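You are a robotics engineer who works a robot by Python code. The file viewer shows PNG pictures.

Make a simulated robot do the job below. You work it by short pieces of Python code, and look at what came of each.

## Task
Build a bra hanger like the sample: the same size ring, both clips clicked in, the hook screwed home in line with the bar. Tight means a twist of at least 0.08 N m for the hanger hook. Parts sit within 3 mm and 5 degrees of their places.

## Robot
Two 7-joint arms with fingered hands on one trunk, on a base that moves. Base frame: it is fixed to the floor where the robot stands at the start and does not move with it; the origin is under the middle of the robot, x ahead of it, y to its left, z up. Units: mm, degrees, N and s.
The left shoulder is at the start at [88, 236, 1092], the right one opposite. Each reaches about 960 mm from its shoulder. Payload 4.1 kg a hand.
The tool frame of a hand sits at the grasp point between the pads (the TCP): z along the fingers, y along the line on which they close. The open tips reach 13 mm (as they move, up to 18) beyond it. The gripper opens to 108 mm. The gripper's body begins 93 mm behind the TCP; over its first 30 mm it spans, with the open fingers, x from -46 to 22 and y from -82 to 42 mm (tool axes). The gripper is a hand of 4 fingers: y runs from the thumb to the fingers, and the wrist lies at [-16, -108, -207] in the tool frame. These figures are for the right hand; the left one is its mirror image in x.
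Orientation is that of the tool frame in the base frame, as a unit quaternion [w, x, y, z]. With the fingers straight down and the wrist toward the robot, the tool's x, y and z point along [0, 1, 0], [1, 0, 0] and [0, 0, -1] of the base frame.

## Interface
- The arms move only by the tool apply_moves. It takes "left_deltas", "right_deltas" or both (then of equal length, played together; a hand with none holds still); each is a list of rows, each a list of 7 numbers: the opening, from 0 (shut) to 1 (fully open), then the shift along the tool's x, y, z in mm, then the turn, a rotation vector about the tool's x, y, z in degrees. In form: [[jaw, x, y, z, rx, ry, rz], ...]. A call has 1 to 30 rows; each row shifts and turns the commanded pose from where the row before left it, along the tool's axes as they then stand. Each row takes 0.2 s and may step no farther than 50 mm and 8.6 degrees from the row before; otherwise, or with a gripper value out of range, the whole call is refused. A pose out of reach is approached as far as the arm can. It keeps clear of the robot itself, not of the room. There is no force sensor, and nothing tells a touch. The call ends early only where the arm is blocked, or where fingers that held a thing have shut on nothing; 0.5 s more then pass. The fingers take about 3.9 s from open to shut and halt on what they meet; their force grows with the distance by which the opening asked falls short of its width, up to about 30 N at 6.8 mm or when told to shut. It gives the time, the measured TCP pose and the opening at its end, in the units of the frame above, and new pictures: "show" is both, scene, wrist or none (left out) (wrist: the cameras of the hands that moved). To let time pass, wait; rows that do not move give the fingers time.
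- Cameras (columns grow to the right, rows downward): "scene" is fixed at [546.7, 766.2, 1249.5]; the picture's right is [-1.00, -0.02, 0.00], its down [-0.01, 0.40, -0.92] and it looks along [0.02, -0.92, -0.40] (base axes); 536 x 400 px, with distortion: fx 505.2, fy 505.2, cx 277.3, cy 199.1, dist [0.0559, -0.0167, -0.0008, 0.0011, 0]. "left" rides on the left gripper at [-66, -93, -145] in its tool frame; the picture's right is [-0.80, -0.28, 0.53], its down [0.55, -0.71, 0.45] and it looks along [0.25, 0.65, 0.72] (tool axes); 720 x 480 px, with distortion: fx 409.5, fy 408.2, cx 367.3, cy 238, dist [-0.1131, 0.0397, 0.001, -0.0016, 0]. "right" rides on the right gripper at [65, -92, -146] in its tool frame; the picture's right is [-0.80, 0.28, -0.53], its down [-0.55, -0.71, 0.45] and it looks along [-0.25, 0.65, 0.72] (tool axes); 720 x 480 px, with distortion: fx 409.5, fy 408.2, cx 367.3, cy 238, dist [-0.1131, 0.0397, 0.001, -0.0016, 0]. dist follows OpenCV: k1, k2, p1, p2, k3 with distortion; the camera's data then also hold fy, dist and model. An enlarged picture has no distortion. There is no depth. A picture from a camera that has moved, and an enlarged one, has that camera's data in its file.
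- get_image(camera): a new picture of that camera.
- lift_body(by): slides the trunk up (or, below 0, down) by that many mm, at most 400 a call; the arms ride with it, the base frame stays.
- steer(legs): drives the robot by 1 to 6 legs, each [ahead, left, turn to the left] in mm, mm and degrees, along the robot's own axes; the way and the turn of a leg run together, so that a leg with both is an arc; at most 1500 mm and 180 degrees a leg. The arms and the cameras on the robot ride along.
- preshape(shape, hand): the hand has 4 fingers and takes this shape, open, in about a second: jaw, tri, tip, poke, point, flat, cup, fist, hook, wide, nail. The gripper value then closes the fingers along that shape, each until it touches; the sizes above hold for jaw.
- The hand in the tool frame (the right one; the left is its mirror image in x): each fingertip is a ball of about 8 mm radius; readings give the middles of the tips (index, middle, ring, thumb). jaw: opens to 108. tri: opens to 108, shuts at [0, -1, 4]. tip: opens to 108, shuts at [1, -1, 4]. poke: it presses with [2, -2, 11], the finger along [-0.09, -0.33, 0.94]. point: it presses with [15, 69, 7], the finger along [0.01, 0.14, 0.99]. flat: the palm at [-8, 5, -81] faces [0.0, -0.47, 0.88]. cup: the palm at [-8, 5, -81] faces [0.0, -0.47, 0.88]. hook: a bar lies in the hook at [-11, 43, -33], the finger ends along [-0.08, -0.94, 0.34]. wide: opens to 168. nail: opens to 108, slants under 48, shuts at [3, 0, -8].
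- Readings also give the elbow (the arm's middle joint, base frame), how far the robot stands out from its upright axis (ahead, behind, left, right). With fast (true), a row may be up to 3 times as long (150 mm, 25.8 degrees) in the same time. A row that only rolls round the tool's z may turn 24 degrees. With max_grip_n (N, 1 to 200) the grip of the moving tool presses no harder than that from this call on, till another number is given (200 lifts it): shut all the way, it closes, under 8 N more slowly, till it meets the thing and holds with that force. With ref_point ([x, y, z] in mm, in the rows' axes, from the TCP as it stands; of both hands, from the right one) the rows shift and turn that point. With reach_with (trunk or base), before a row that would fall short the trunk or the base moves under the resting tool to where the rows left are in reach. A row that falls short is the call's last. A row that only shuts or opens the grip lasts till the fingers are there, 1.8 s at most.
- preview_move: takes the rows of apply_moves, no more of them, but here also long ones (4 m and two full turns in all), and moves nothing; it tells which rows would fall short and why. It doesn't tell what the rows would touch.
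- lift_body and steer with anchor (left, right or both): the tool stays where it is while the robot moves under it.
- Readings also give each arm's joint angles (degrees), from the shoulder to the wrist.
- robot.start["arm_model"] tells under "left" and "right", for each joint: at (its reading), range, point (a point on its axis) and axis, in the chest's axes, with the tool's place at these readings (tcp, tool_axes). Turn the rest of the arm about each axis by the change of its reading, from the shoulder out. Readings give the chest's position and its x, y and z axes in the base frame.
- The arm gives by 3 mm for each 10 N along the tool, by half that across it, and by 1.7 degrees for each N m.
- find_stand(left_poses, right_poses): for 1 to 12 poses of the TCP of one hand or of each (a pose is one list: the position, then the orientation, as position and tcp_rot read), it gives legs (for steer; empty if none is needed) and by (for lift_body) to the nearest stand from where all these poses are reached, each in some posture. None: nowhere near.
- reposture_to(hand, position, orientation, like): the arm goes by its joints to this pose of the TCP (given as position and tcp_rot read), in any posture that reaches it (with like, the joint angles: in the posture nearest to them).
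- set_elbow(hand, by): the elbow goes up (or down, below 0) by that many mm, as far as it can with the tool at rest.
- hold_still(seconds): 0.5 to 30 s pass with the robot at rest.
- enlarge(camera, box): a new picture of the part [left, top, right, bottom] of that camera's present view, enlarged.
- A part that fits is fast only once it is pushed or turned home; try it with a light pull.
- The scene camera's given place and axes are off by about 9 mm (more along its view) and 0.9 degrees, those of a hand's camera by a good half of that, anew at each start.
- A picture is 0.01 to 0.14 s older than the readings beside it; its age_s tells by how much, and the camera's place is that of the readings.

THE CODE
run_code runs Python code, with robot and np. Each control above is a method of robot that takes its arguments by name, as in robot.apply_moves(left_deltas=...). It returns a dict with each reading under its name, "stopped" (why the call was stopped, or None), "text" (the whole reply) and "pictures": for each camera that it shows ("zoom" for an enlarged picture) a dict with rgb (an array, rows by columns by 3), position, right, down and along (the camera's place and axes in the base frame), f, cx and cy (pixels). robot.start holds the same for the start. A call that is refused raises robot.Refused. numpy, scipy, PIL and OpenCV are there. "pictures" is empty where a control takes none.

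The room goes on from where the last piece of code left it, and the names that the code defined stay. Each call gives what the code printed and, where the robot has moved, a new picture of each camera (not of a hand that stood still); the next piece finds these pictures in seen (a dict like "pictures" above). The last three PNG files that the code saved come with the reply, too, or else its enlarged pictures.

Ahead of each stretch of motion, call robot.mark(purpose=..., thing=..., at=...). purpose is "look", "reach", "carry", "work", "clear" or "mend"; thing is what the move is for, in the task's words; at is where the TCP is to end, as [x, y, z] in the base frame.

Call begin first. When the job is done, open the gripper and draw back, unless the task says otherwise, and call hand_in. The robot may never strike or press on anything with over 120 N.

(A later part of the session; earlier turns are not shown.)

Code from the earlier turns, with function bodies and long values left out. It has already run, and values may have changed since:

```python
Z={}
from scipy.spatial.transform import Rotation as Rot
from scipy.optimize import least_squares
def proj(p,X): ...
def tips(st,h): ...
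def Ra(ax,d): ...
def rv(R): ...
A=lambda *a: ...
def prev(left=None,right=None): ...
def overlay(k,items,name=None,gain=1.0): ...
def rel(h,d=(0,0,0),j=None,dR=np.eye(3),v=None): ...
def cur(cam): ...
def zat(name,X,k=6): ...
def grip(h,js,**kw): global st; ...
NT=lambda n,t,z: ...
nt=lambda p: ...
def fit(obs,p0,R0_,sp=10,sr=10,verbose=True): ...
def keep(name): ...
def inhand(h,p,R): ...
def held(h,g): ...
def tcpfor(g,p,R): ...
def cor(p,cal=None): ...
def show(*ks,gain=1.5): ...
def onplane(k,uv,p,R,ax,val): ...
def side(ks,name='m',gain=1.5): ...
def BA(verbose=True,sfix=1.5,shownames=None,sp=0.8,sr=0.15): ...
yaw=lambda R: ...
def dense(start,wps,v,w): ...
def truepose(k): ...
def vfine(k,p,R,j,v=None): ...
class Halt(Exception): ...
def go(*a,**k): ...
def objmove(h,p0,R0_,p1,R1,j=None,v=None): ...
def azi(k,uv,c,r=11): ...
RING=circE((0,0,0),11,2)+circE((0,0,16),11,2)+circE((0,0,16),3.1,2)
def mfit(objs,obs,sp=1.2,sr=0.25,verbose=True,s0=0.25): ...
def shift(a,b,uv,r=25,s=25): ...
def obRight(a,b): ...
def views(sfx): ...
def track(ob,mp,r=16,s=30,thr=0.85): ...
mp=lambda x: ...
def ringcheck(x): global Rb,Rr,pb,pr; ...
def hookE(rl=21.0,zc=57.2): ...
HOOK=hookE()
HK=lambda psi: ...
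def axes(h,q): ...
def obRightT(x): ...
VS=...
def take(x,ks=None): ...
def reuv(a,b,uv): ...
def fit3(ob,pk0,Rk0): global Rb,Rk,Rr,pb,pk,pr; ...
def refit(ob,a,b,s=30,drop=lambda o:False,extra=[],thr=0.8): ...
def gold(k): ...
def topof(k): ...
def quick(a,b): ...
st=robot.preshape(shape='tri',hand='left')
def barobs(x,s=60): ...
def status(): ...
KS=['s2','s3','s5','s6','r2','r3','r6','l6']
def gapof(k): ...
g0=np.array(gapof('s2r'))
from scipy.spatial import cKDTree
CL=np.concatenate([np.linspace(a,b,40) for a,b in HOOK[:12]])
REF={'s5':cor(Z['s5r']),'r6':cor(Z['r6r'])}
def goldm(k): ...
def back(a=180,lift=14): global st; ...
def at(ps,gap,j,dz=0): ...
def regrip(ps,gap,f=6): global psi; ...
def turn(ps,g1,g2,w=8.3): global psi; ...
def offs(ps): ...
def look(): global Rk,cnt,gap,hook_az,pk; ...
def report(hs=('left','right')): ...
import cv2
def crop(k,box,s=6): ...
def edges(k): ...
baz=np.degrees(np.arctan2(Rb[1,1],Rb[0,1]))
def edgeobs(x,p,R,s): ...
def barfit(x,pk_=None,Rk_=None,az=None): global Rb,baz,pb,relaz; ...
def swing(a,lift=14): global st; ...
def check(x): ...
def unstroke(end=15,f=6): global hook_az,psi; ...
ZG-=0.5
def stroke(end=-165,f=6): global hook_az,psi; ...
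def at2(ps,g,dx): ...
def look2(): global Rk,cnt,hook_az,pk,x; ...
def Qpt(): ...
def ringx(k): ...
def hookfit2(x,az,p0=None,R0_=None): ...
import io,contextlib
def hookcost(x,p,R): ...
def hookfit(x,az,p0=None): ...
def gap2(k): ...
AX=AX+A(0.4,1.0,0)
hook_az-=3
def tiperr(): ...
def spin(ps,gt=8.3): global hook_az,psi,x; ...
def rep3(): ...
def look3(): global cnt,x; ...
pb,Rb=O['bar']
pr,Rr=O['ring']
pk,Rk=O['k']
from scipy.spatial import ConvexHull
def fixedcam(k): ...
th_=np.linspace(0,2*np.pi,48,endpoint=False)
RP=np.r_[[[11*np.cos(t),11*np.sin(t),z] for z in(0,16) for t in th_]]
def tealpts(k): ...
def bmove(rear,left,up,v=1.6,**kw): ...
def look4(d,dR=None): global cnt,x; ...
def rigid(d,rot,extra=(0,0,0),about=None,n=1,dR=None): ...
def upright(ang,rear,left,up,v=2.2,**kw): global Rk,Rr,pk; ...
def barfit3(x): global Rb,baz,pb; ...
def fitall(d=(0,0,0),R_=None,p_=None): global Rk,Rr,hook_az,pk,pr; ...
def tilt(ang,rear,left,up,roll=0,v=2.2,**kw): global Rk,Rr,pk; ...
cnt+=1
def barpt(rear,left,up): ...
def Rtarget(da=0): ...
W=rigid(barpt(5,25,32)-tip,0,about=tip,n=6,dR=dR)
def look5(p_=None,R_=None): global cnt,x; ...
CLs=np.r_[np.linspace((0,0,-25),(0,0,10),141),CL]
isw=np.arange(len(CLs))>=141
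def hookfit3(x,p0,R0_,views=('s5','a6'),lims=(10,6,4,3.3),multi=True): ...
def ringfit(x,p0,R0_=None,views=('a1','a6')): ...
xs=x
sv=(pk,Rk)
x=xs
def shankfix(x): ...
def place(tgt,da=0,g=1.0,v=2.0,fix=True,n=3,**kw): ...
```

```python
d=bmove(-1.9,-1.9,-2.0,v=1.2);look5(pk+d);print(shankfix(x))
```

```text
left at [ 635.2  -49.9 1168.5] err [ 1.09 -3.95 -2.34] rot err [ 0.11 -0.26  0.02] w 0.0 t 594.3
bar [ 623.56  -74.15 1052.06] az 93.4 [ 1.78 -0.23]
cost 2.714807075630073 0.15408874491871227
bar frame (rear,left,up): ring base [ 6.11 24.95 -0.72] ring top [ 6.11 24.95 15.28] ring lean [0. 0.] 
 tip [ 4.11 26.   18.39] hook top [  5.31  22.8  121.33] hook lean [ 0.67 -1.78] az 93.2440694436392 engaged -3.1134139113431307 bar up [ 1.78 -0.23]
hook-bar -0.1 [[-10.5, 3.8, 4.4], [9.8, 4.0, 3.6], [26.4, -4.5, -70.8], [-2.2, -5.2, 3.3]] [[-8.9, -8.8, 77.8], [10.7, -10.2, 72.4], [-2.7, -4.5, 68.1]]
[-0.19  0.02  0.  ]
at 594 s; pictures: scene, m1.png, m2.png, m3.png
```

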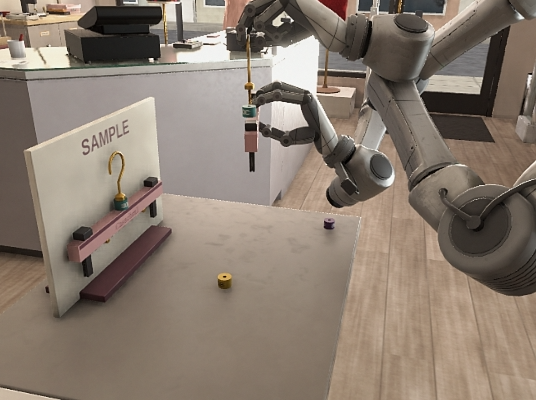

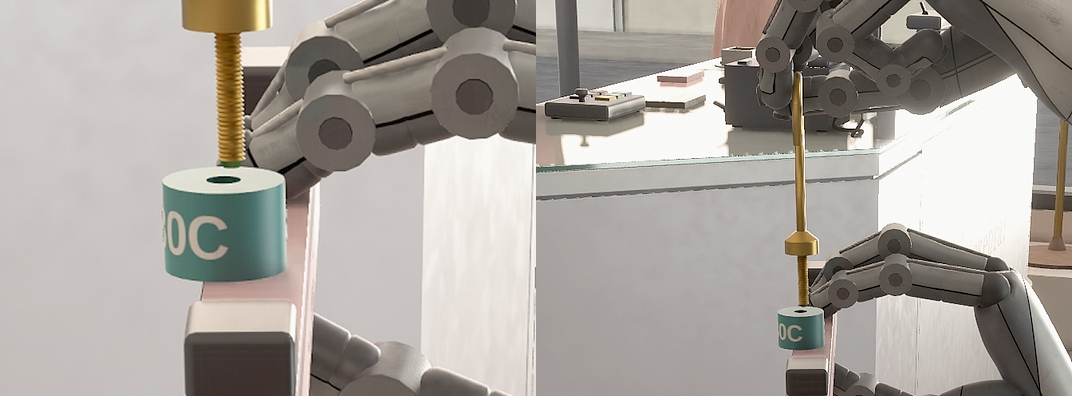

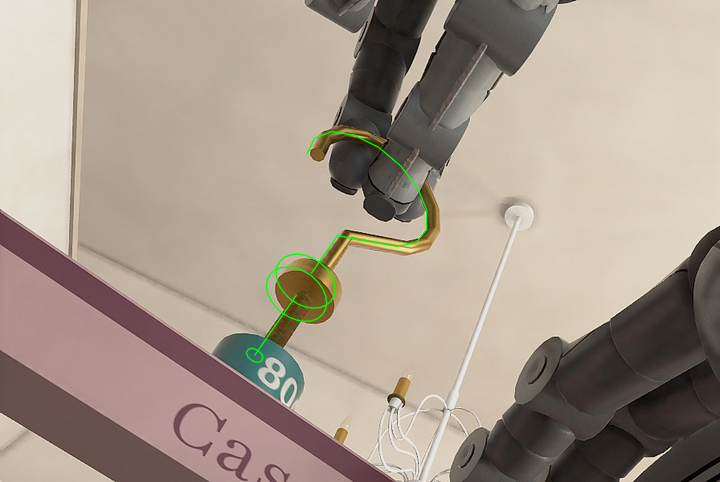

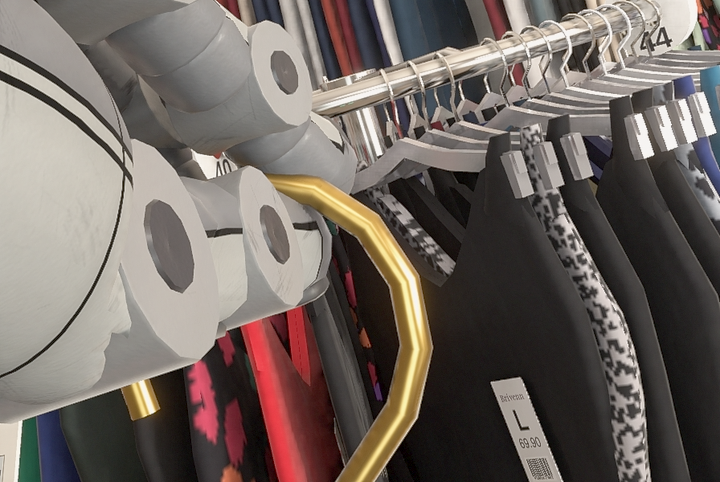

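```python
d=bmove(1.3,-0.9,-2.0,v=1.2);look5(pk+d);print(shankfix(x))
```

```text
left at [ 635.8  -52.  1166.3] err [ 0.34 -5.23 -2.54] rot err [ 0.11 -0.26  0.02] w 0.0 t 595.4
bar [ 623.52  -74.15 1052.19] az 93.4 [ 1.85 -0.46]
cost 2.6946717010188954 0.13889156799467695
bar frame (rear,left,up): ring base [ 6.17 24.71 -0.7 ] ring top [ 6.17 24.71 15.3 ] ring lean [ 0. -0.] 
 tip [ 4.89 25.44 16.88] hook top [  6.02  22.79 119.84] hook lean [ 0.63 -1.47] az 92.71394017736749 engaged -1.5834491472976662 bar up [ 1.85 -0.46]
hook-bar -0.7 [[-10.5, 3.8, 4.4], [9.8, 4.0, 3.6], [26.4, -4.5, -70.8], [-2.2, -5.2, 3.3]] [[-10.5, -8.7, 77.0], [9.1, -9.9, 71.6], [-4.3, -4.4, 67.3]]
[-0.06  0.06  0.  ]
at 595 s; pictures: scene, m1.png, m2.png, m3.png
```

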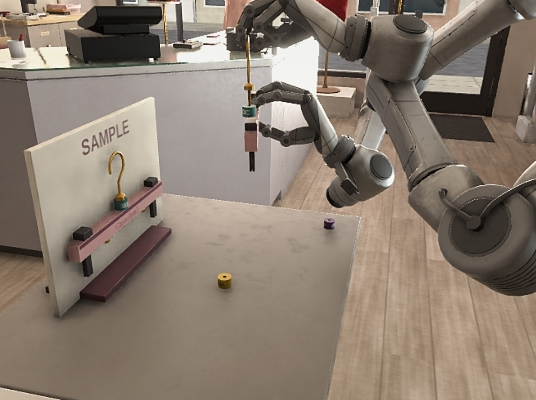

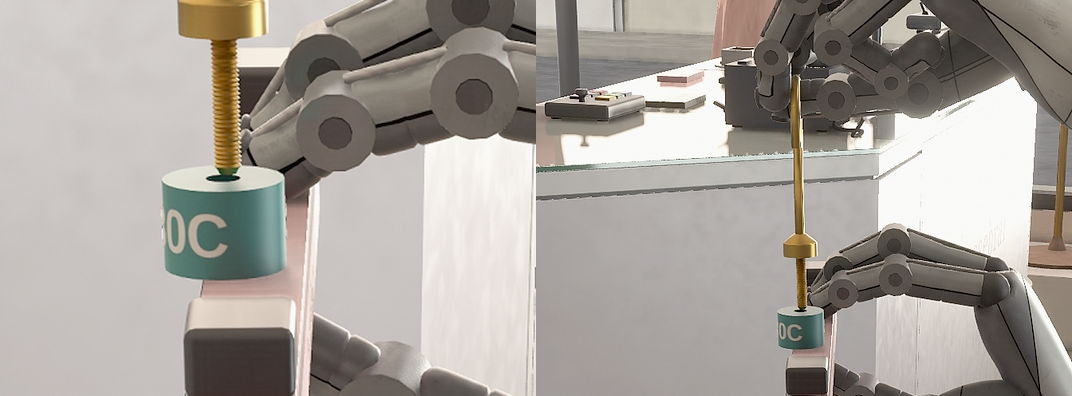

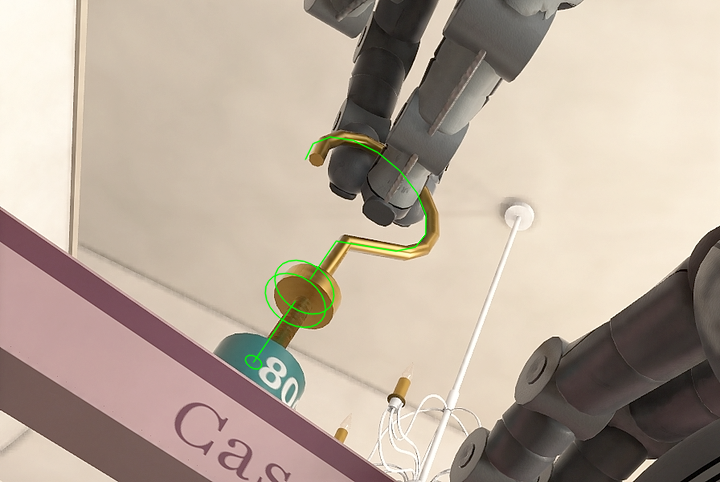

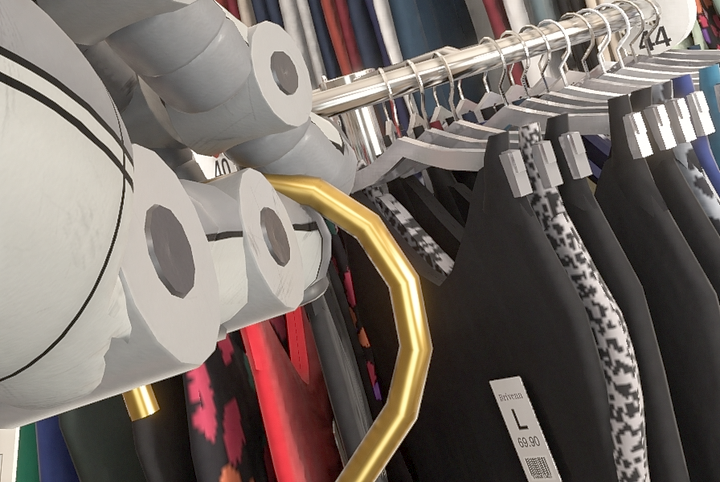

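```python
d0=-Rb[:,2]*0.6-Rb[:,1]*0.7;d0[2]=-0.5
go(left=[rel('left',d0),rel('left',d0+A(0,0,-4.5))],n=6);look5(pk+d0+A(0,0,-4.5));print(shankfix(x))
```

```text
left at [ 636.1  -53.  1162.5] err [ 0.   -5.56 -1.34] rot err [ 0.11 -0.26  0.02] w 0.0 t 597.1
bar [ 623.39  -74.16 1052.51] az 93.3 [ 1.85 -1.13]
cost 2.533343450474205 0.14489673328593072
bar frame (rear,left,up): ring base [ 6.18 24.23 -0.53] ring top [ 6.18 24.23 15.47] ring lean [-0.  0.] 
 tip [ 5.3  24.58 10.04] hook top [  7.01  22.93 113.02] hook lean [ 0.95 -0.92] az 93.45912460553295 engaged 5.421042132321389 bar up [ 1.85 -1.13]
hook-bar 0.2 [[-10.9, 3.8, 4.8], [9.8, 2.1, 3.0], [26.4, -4.5, -70.8], [-2.2, -5.2, 3.3]] [[-10.8, -8.4, 79.4], [8.9, -8.2, 72.7], [-4.2, -3.9, 69.7]]
[0. 0. 0.]
at 597 s; pictures: scene, left, m1.png, m2.png, m3.png
```

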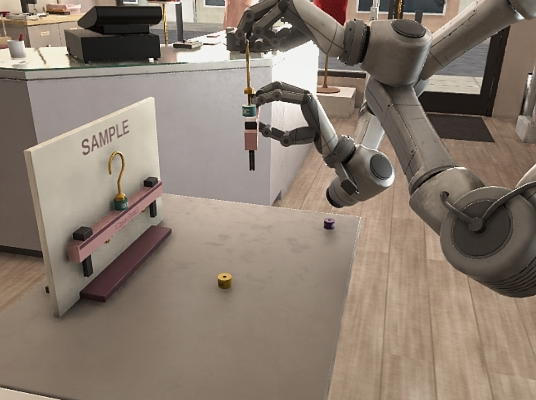

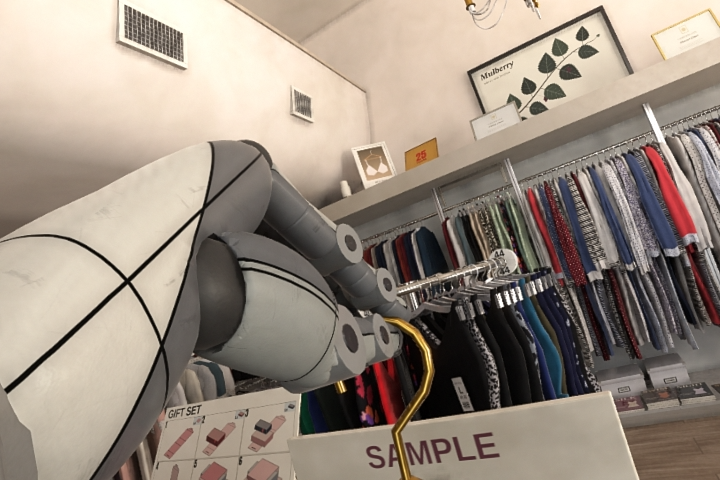

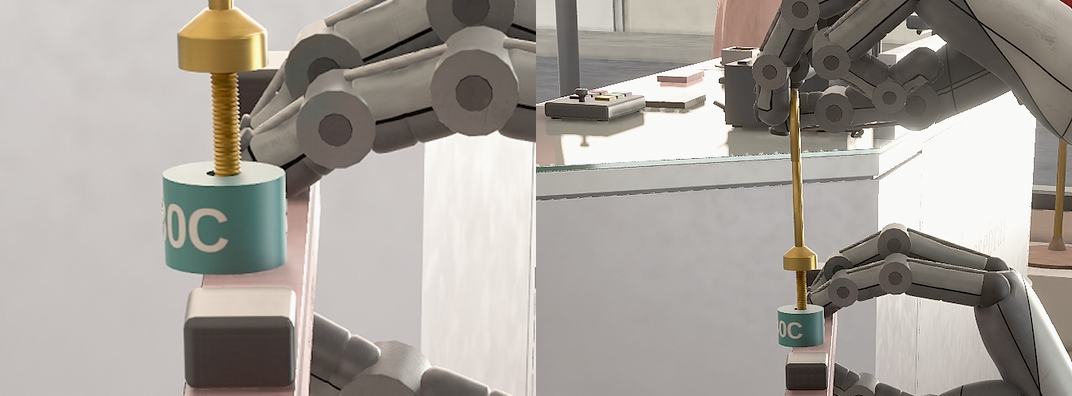

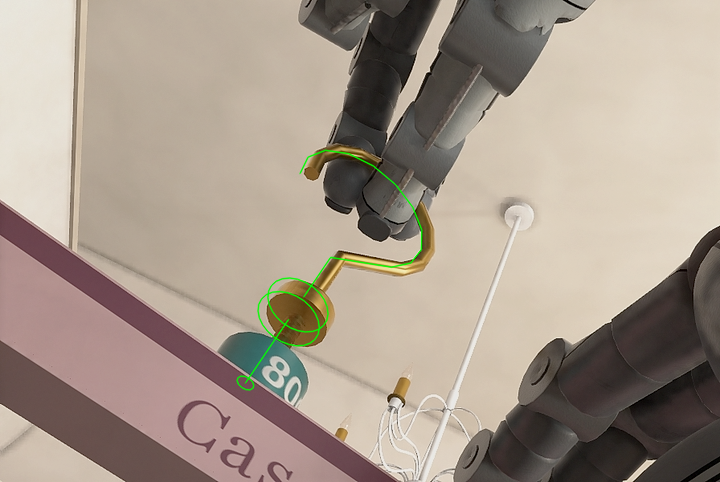

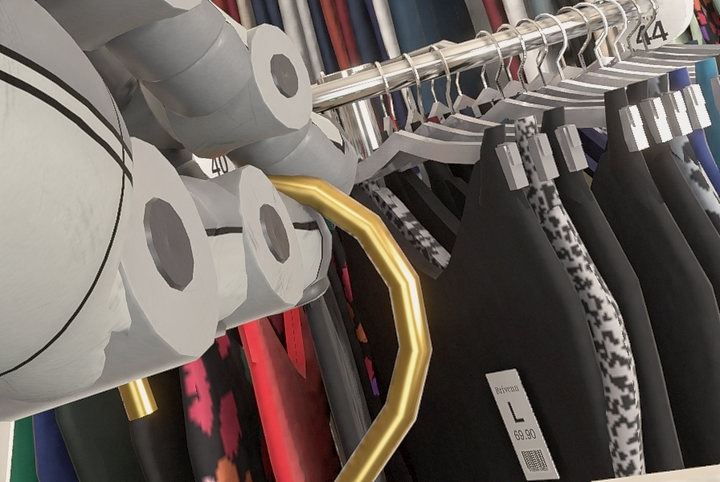

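```python
robot.mark(purpose="mend",thing="size ring",at=[631,-77,1155])
d1=Rb[:,2]*1.0;d1[2]=-4.5
d2=Rb[:,2]*5.3-Rb[:,1]*13;d2[2]=-6.0
VS['a6']=('right',(340,175),2.4);VS['s5']=('scene',(250,79),3.8);VS['a1']=('scene',(252,103),9)
go(left=[rel('left',d1),rel('left',d2)],v=1.8);look5(pk+d2)
```

```text
left at [ 631.2  -66.5 1155.9] err [-0.35 -5.78 -1.94] rot err [ 0.11 -0.26  0.02] w 0.0 t 600.0
bar [ 623.43  -74.16 1052.54] az 93.2 [ 1.86 -1.16]
cost 2.514561065406544 0.13568174055409413
bar frame (rear,left,up): ring base [ 1.33 13.03 -0.41] ring top [ 1.33 13.03 15.59] ring lean [ 0. -0.] 
 tip [ 0.95 12.27  4.2 ] hook top [  1.96  10.19 107.18] hook lean [ 0.56 -1.16] az 92.77000112233375 engaged 11.391329376753445 bar up [ 1.86 -1.16]
hook-bar -0.5 [[-9.2, 4.3, 4.5], [9.8, 2.1, 3.0], [26.4, -4.5, -70.8], [-2.2, -5.2, 3.3]] [[-9.5, -8.2, 78.8], [8.4, -7.5, 71.9], [-4.7, -3.4, 69.1]]
at 600 s; pictures: scene, left, m1.png, m2.png, m3.png
```

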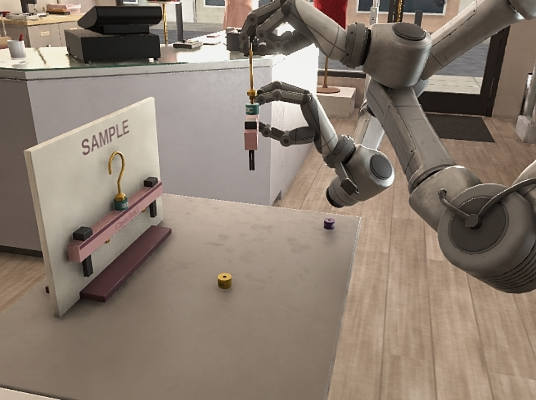

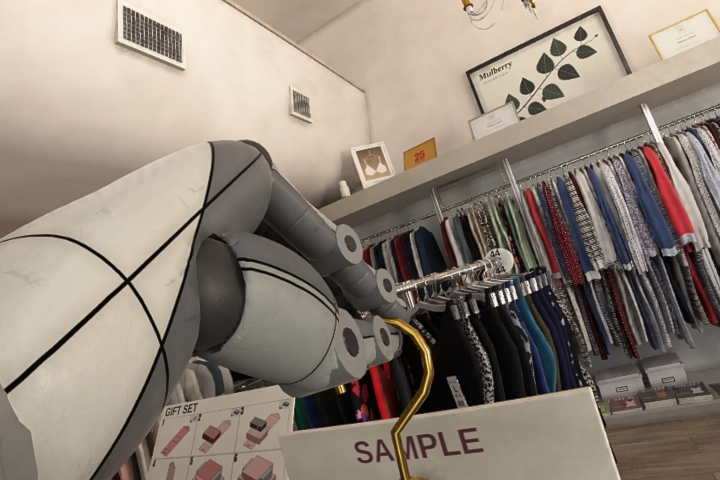

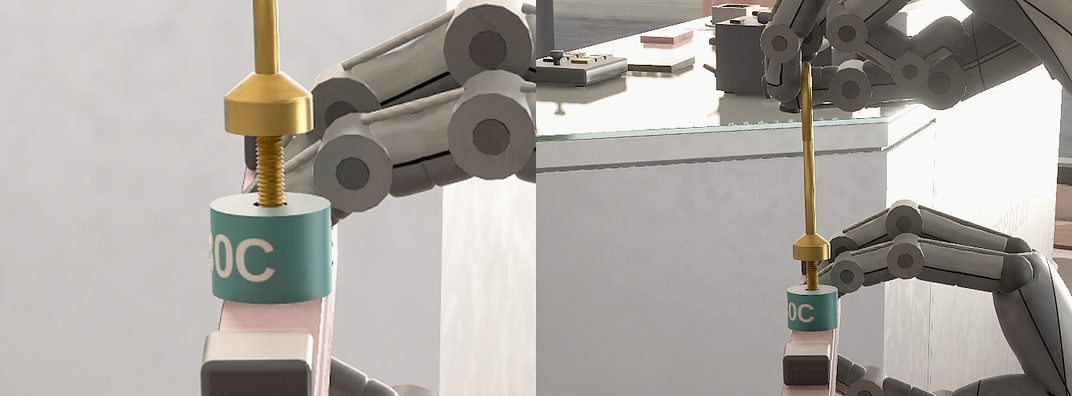

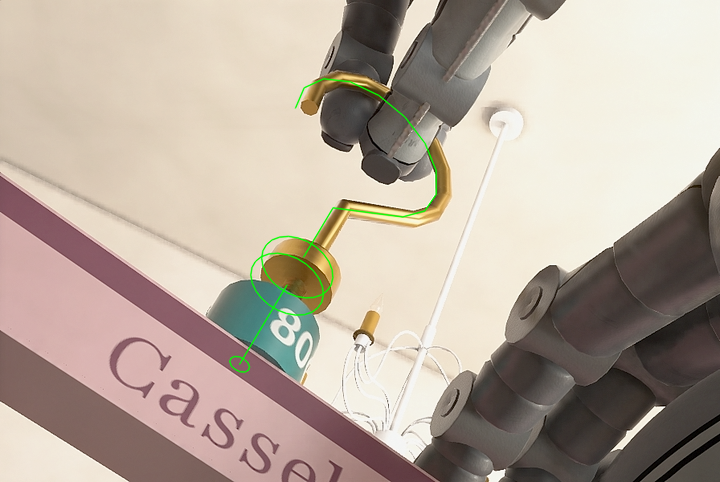

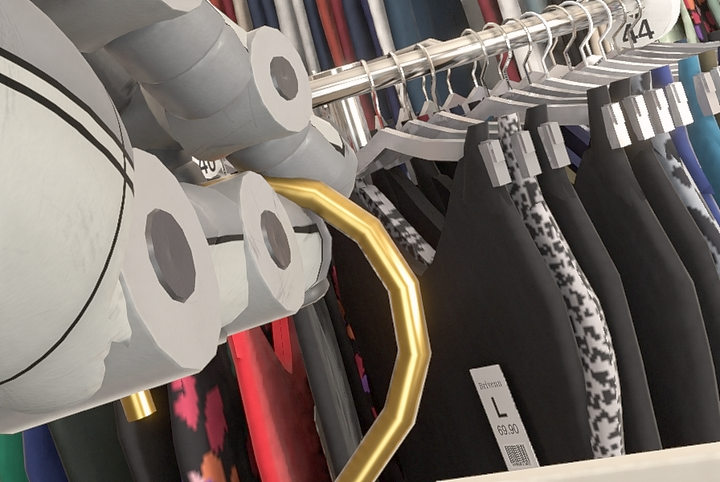

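```python
place((0.1,-0.1,1.8),da=0.2,fix=False,v=1.8)
```

```text
left at [ 630.9  -76.5 1153.7] err [ 0.67 -5.42 -1.61] rot err [ 0.01  0.02 -0.14] w 0.0 t 601.9
bar [ 623.37  -74.17 1052.46] az 93.3 [ 1.89 -1.04]
cost 2.4928238789772426 0.12771213716561708
bar frame (rear,left,up): ring base [ 0.24  2.74 -0.53] ring top [ 0.24  2.74 15.47] ring lean [ 0. -0.] 
 tip [-0.04  2.65  1.7 ] hook top [ -0.39  -0.21 104.66] hook lean [-0.2 -1.6] az 97.75685035030246 engaged 13.765373056995243 bar up [ 1.89 -1.04]
hook-bar 4.4 [[-11.3, 3.8, 5.4], [9.8, 2.1, 3.0], [26.4, -4.5, -70.8], [-2.2, -5.2, 3.3]] [[-12.3, -9.1, 79.4], [7.7, -9.7, 72.2], [-5.1, -4.4, 69.7]]
shank fix [0. 0. 0.]
at 602 s; pictures: scene, left, m1.png, m2.png, m3.png
```

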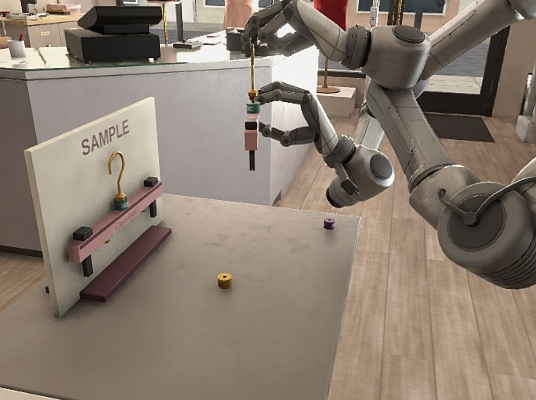

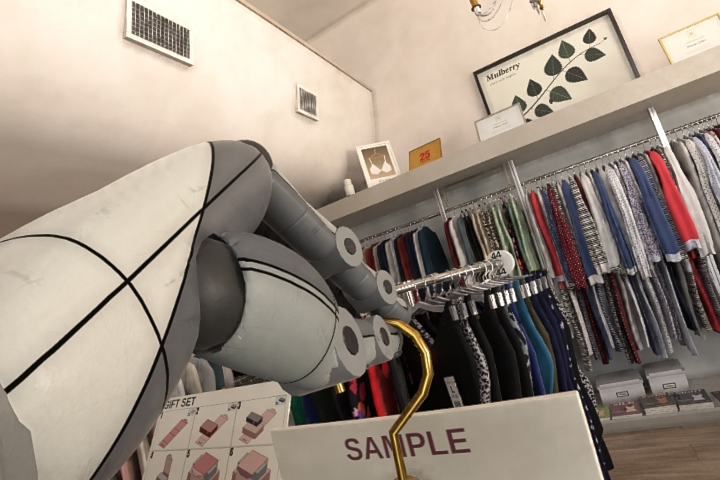

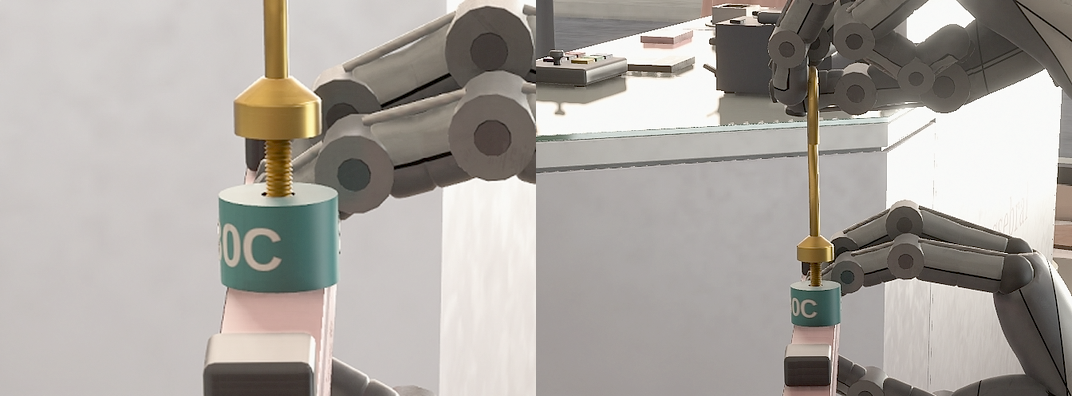

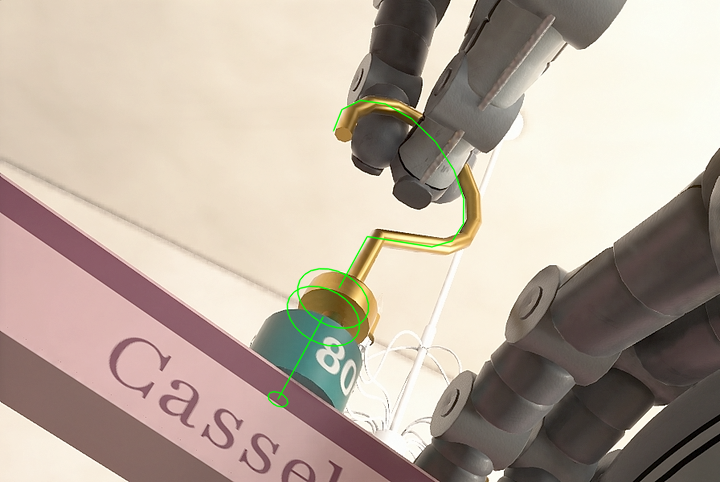

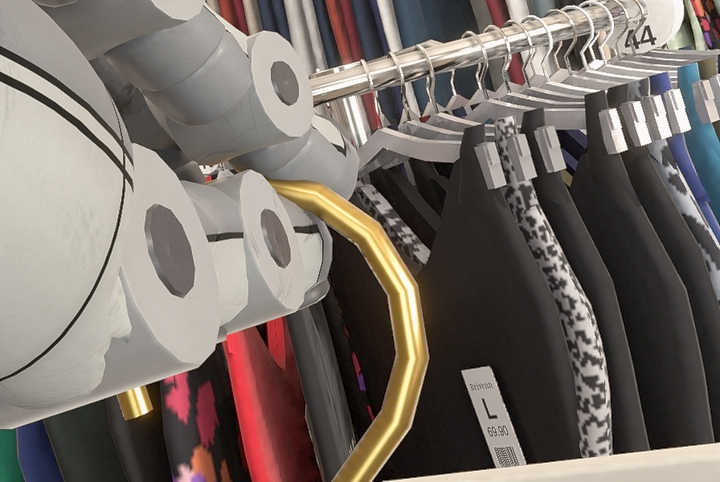

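```python
def goldm2(k):
    im=cv2.GaussianBlur(Z[k]['rgb'],(3,3),0).astype(float);r,g,b=im[...,0],im[...,1],im[...,2]
    m=(((r-b)/(r+1)>0.38)&(r>g)&(g>b)&(r>22)).astype(np.uint8)
    return cv2.morphologyEx(cv2.morphologyEx(m,cv2.MORPH_CLOSE,np.ones((3,3))),cv2.MORPH_OPEN,np.ones((3,3)))
def hookfit4(x,p0,R0_,views=('s6','s5','r6')):
    Q={k:fixedcam(k+x) for k in views};px={}
    for k in views:
        cs,_=cv2.findContours(goldm2(k+x),cv2.RETR_EXTERNAL,cv2.CHAIN_APPROX_NONE);px[k]=np.concatenate([c[:,0] for c in cs if len(c)>30]).astype(float)
    res=[]
    for da in(0,-3,3):
        x0=np.r_[p0+R0_@A(0,0,50),0,0,da,np.zeros(len(views))]
        def mk(v):R=Rot.from_rotvec(np.radians(v[3:6])).as_matrix()@R0_;return v[:3]-R@A(0,0,50),R
        sel={};p,R=p0,R0_
        for k,q in Q.items():
            sc=((p+R@A(0,0,50)-q['position'])@q['along'])/q['f'];d,i=cKDTree(proj(q,p+CLs@R.T)).query(px[k]);sel[k]=(px[k][(d*sc<4.5)&(CLs[i,2]>(15 if k[0]=='s' else 21))&(CLs[i,2]<69)],sc)
        def r(v):
            p,R=mk(v);return np.concatenate([cKDTree(proj(q,p+CL@R.T)).query(sel[k][0])[0]*sel[k][1]-2.0-v[6+j] for j,(k,q) in enumerate(Q.items())])
        o=least_squares(r,x0,jac=lambda v:np.array([(r(v+e)-r(v-e))/0.1 for e in np.eye(len(v))*0.05]).T,loss='cauchy',f_scale=0.2,max_nfev=30);res.append((o.cost,o.x,mk(o.x)))
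    res.sort(key=lambda t:t[0]);print('outline fit',[(round(c,1),round(yaw(m[1]),1)) for c,v,m in res],res[0][1][6:]);return res[0][2]
p_,R_=hookfit4(x,pk,Rk);print(p_,R_[:2,2]*57.3,yaw(R_)-baz)
sv=(pb,Rb,baz)
for xx,az in(('r',19),('_18',15),('_40',93),('_61',85),('_64',88),('_65',89)):
    if 's6'+xx not in Z:Z['s6'+xx]=Z['s5'+xx]
    with contextlib.redirect_stdout(io.StringIO()):a_=hookfit(xx,az,A(626,-74.5,1070.5));barfit(xx,*a_,az)
    a_=hookfit4(xx,*a_);print(xx,yaw(a_[1])-baz)
pb,Rb,baz=sv
side(['s6'+x,'s6_40'],'m1');print(REF['s5']['position'])
```

```text
outline fit [(np.float64(16.9), np.float64(96.0)), (np.float64(20.2), np.float64(94.8)), (np.float64(20.2), np.float64(94.8))] [-0.25 -0.35 -0.21]
[ 624.32  -72.95 1079.38] [ 1.42 -2.26] 2.6268450674613604
outline fit [(np.float64(15.1), np.float64(19.1)), (np.float64(15.1), np.float64(19.1)), (np.float64(15.1), np.float64(19.1))] [-0.37 -0.37 -0.23]
r -69.99393798659979
outline fit [(np.float64(17.4), np.float64(14.3)), (np.float64(17.4), np.float64(14.3)), (np.float64(17.4), np.float64(14.3))] [-0.2  -0.35 -0.27]
_18 -70.143727828774
outline fit [(np.float64(14.5), np.float64(94.9)), (np.float64(14.5), np.float64(94.9)), (np.float64(24.1), np.float64(90.5))] [-0.16 -0.39 -0.22]
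_40 1.9241519698167053
outline fit [(np.float64(21.1), np.float64(84.8)), (np.float64(21.1), np.float64(84.8)), (np.float64(21.1), np.float64(84.8))] [-0.2  -0.36 -0.18]
_61 -7.342517645636974
outline fit [(np.float64(19.1), np.float64(88.2)), (np.float64(19.1), np.float64(88.2)), (np.float64(19.1), np.float64(88.2))] [-0.15 -0.33 -0.22]
_64 -4.781664285584412
outline fit [(np.float64(18.9), np.float64(88.6)), (np.float64(18.9), np.float64(88.6)), (np.float64(18.9), np.float64(88.6))] [-0.18 -0.31 -0.19]
_65 -5.062855683687843
[ 553.97  753.68 1251.24]
at 602 s; pictures: m1.png
```

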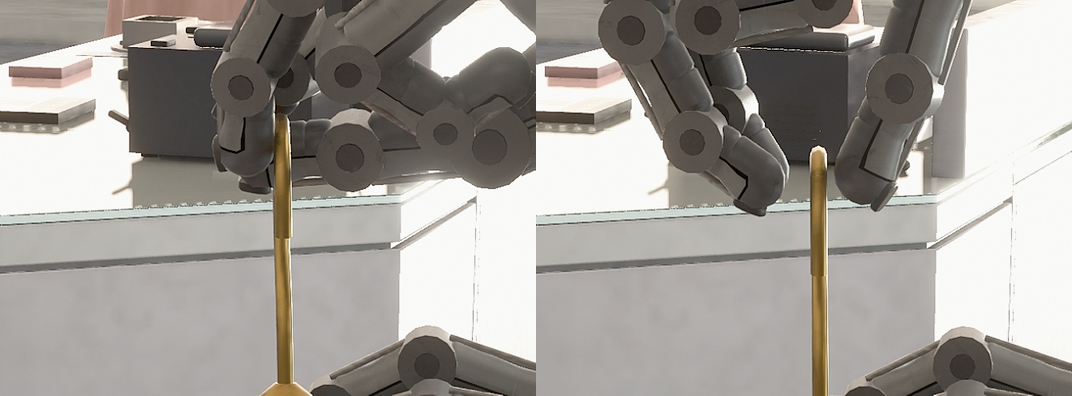

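```python
_l5=look5
def look5(p_=None,R_=None):
    global Rk,hook_az,relaz
    _l5(p_,R_);a_=hookfit4(x,pk,Rk);Rk=Rk@Ra('z',yaw(a_[1])-yaw(Rk));hook_az=yaw(Rk);relaz=hook_az-baz;print('==> hook-bar %.1f'%relaz,'gap',np.array(gapof('s2'+x))-g0+4.0)
Rk=Rk@Ra('z',yaw(R_)-yaw(Rk))
place((0.1,-0.5,0.5),da=0,fix=False,v=1.0)
```

```text
left at [ 631.3  -76.1 1151.7] err [ 0.6  -4.56 -2.42] rot err [-0.11  0.03  0.21] w 0.0 t 602.8
bar [ 623.39  -74.16 1052.46] az 93.3 [ 1.86 -1.05]
cost 2.3618155291620537 0.15337393085676118
bar frame (rear,left,up): ring base [ 0.22  0.78 -0.45] ring top [ 0.22  0.78 15.55] ring lean [-0.  0.] 
 tip [-0.31 -0.57  0.46] hook top [  0.52   0.37 103.45] hook lean [0.46 0.52] az 91.64460979408618 engaged 15.090937794437277 bar up [ 1.86 -1.05]
hook-bar -1.7 [[-10.3, 3.1, 5.6], [9.8, 2.1, 3.0], [26.4, -4.5, -70.8], [-2.2, -5.2, 3.3]] [[-10.9, -9.5, 77.6], [8.4, -8.8, 71.5], [-4.7, -4.5, 68.9]]
outline fit [(np.float64(16.7), np.float64(93.0)), (np.float64(16.7), np.float64(93.0)), (np.float64(22.9), np.float64(88.8))] [-0.25 -0.3  -0.21]
==> hook-bar -0.3 gap [10.48 10.39]
shank fix [0. 0. 0.]
at 603 s; pictures: scene, m1.png, m2.png, m3.png
```

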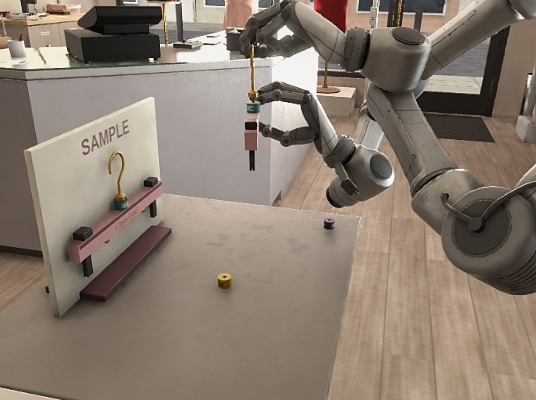

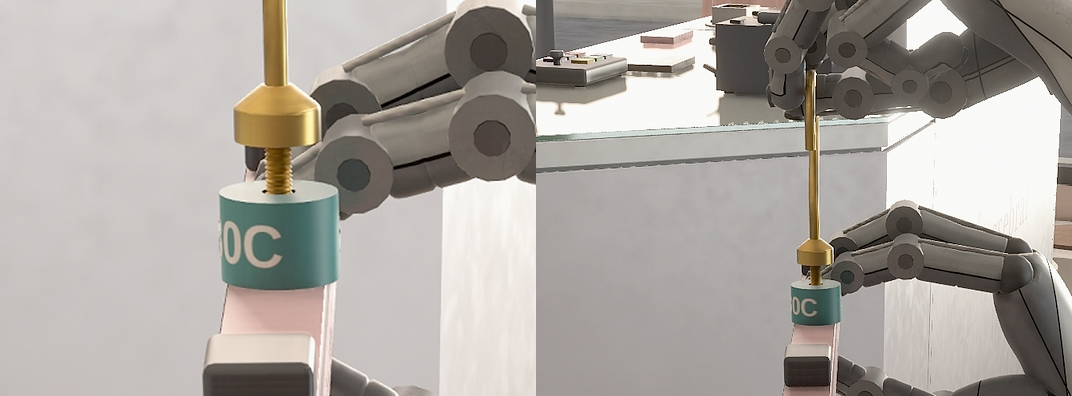

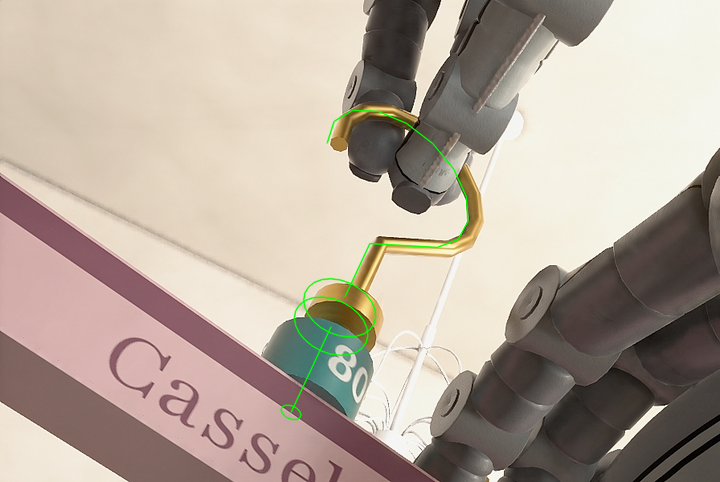

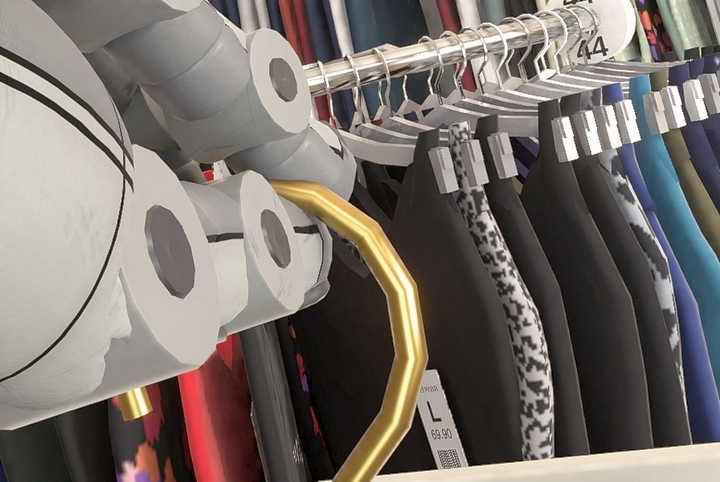

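```python
robot.mark(purpose="work",thing="hook",at=[631,-76,1145])
d=bmove(0.1,0.3,-3.3,v=1.0);look5(pk+d)
```

```text
left at [ 631.5  -77.  1147.9] err [ 0.72 -5.76 -2.92] rot err [-0.11  0.03  0.21] w 0.0 t 604.1
bar [ 623.33  -74.15 1051.79] az 93.6 [ 1.81 -0.21]
cost 2.319689956380881 0.10917345164418371
bar frame (rear,left,up): ring base [ 0.1  -1.37 -0.97] ring top [ 0.1  -1.37 15.03] ring lean [ 0. -0.] 
 tip [ 0.72 -2.2  -0.14] hook top [  1.54  -1.77 102.86] hook lean [0.46 0.24] az 91.62771290110938 engaged 15.169957915682962 bar up [ 1.81 -0.21]
hook-bar -2.0 [[-10.4, 4.7, 5.4], [9.8, 2.1, 3.0], [26.4, -4.5, -70.8], [-1.5, -4.1, 2.7]] [[-10.9, -9.4, 76.5], [8.2, -8.1, 69.1], [-3.9, -3.9, 67.3]]
outline fit [(np.float64(19.0), np.float64(92.7)), (np.float64(19.0), np.float64(92.7)), (np.float64(19.0), np.float64(92.7))] [-0.21 -0.38 -0.21]
==> hook-bar -0.9 gap [9.89 9.89]
at 604 s; pictures: scene, left, m1.png, m2.png, m3.png
```

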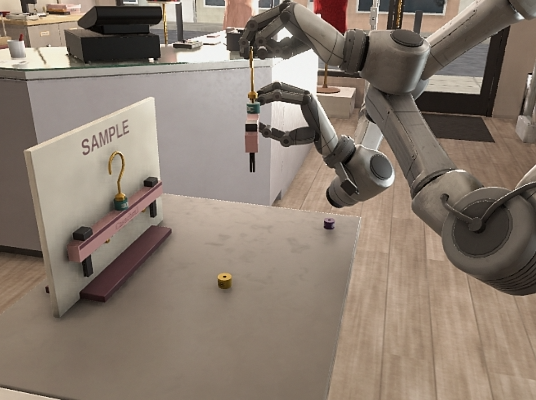

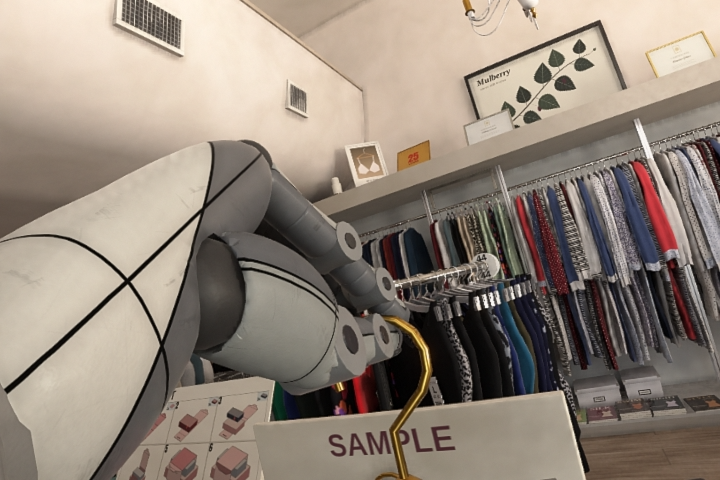

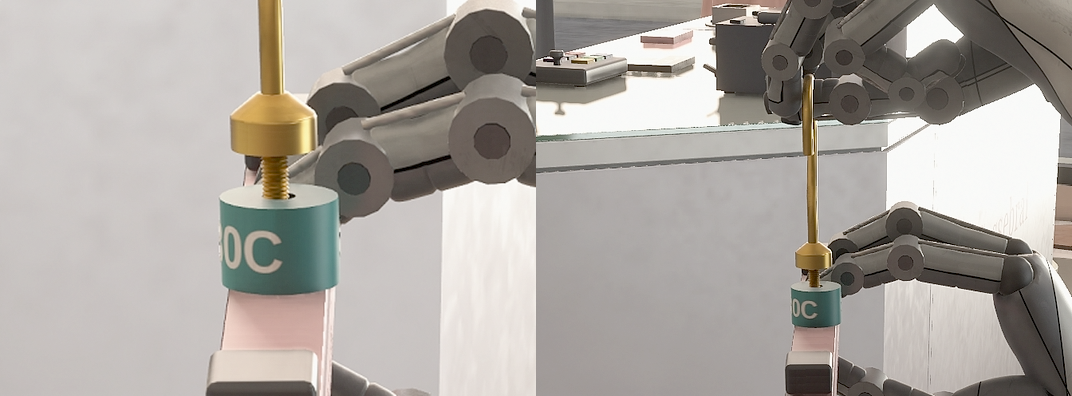

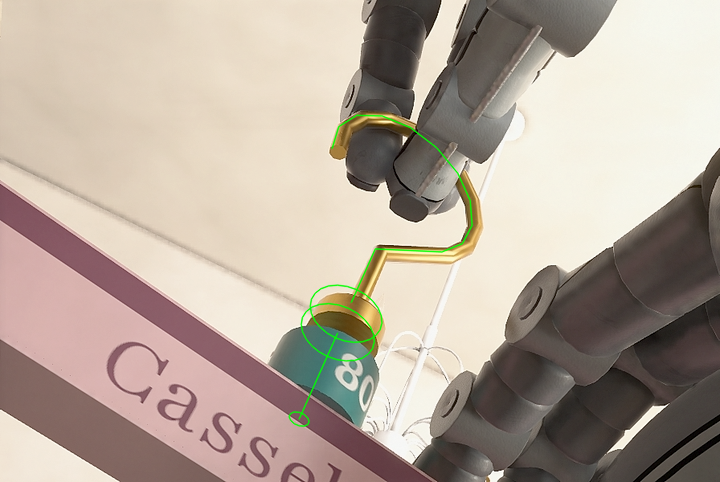

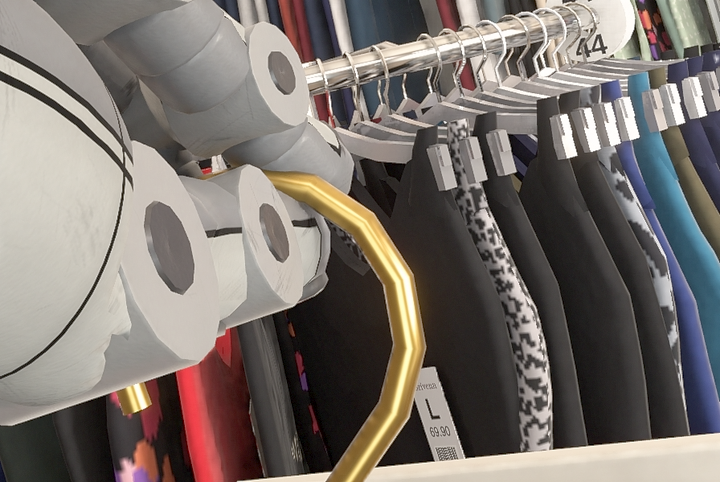

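```python
import inspect
print(AX,ZG,KS,x,cnt)
look5()
```

```text
[628.06 -69.57   0.  ] 1147.4 ['s2', 's3', 's5', 's6', 'r2', 'r3', 'r6', 'l6'] _106 106
bar [ 623.32  -74.15 1051.79] az 93.6 [ 1.74 -0.22]
cost 2.3676866041042626 0.12368633142016833
bar frame (rear,left,up): ring base [ 0.12 -1.42 -0.99] ring top [ 0.12 -1.42 15.01] ring lean [-0. -0.] 
 tip [ 0.59 -2.23 -0.15] hook top [  1.72  -1.74 102.84] hook lean [0.63 0.27] az 91.59650243120613 engaged 15.1594090551078 bar up [ 1.74 -0.22]
hook-bar -2.0 [[-10.4, 4.7, 5.4], [9.8, 2.1, 3.0], [26.4, -4.5, -70.8], [-1.5, -4.1, 2.7]] [[-10.9, -9.3, 76.5], [8.2, -8.1, 69.1], [-3.9, -3.8, 67.3]]
outline fit [(np.float64(19.0), np.float64(92.7)), (np.float64(19.0), np.float64(92.7)), (np.float64(19.0), np.float64(92.7))] [-0.21 -0.37 -0.21]
==> hook-bar -0.9 gap [9.9 9.9]
at 604 s; pictures: m1.png, m2.png, m3.png
```

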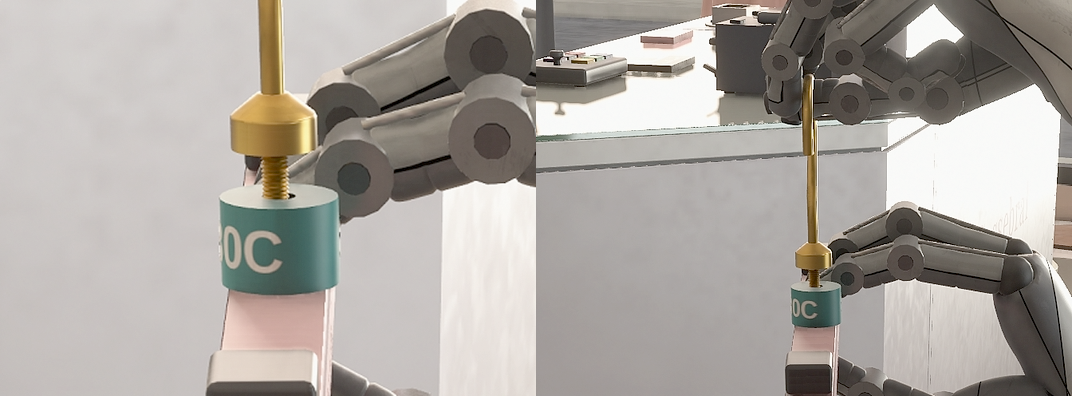

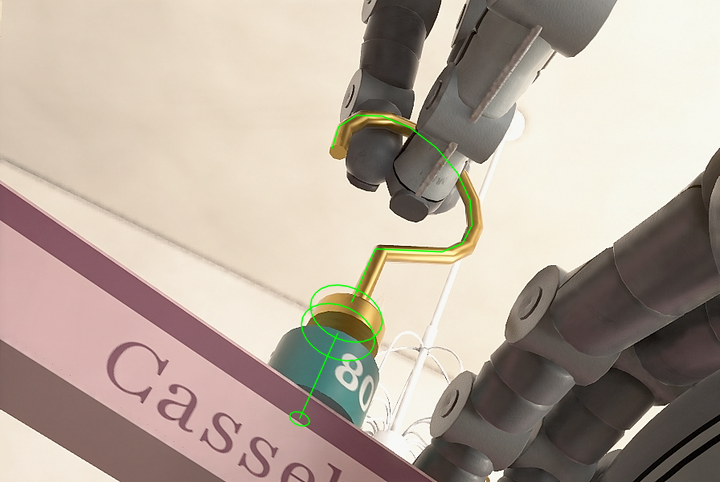

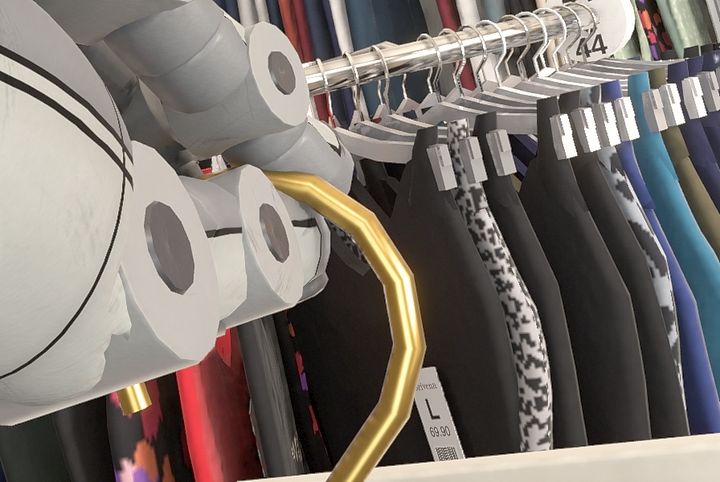

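```python
robot.mark(purpose='mend',thing='hook',at=[631,-75,1149])
d1=A(0,0,1.5);d2=-Rb[:,2]*(-0.5)+Rb[:,1]*2.1;d2[2]=1.5
go(left=[rel('left',d1),rel('left',d2)],n=4)
look5(pk+d2)
```

```text
left at [ 630.9  -74.7 1150.4] err [ 0.75 -5.53 -1.92] rot err [-0.11  0.03  0.21] w 0.0 t 605.4
bar [ 623.34  -74.16 1052.21] az 93.5 [ 1.8  -0.73]
cost 2.2417156941183283 0.12409676639730574
bar frame (rear,left,up): ring base [ 0.24 -1.84 -0.63] ring top [ 0.24 -1.84 15.37] ring lean [-0. -0.] 
 tip [ 0.49 -2.28 -0.02] hook top [  0.62   2.74 102.86] hook lean [0.07 2.79] az 92.17196278296426 engaged 15.386168380717274 bar up [ 1.8  -0.73]
hook-bar -1.3 [[-10.4, 4.7, 5.4], [9.8, 2.1, 3.0], [26.4, -4.5, -70.8], [-2.5, -5.6, 2.5]] [[-12.2, -9.8, 78.0], [7.1, -8.6, 71.3], [-6.0, -3.2, 68.2]]
outline fit [(np.float64(16.3), np.float64(94.2)), (np.float64(16.3), np.float64(94.2)), (np.float64(23.1), np.float64(89.6))] [-0.23 -0.43 -0.23]
==> hook-bar 0.8 gap [9.53 9.5 ]
at 605 s; pictures: scene, left, m1.png, m2.png, m3.png
```

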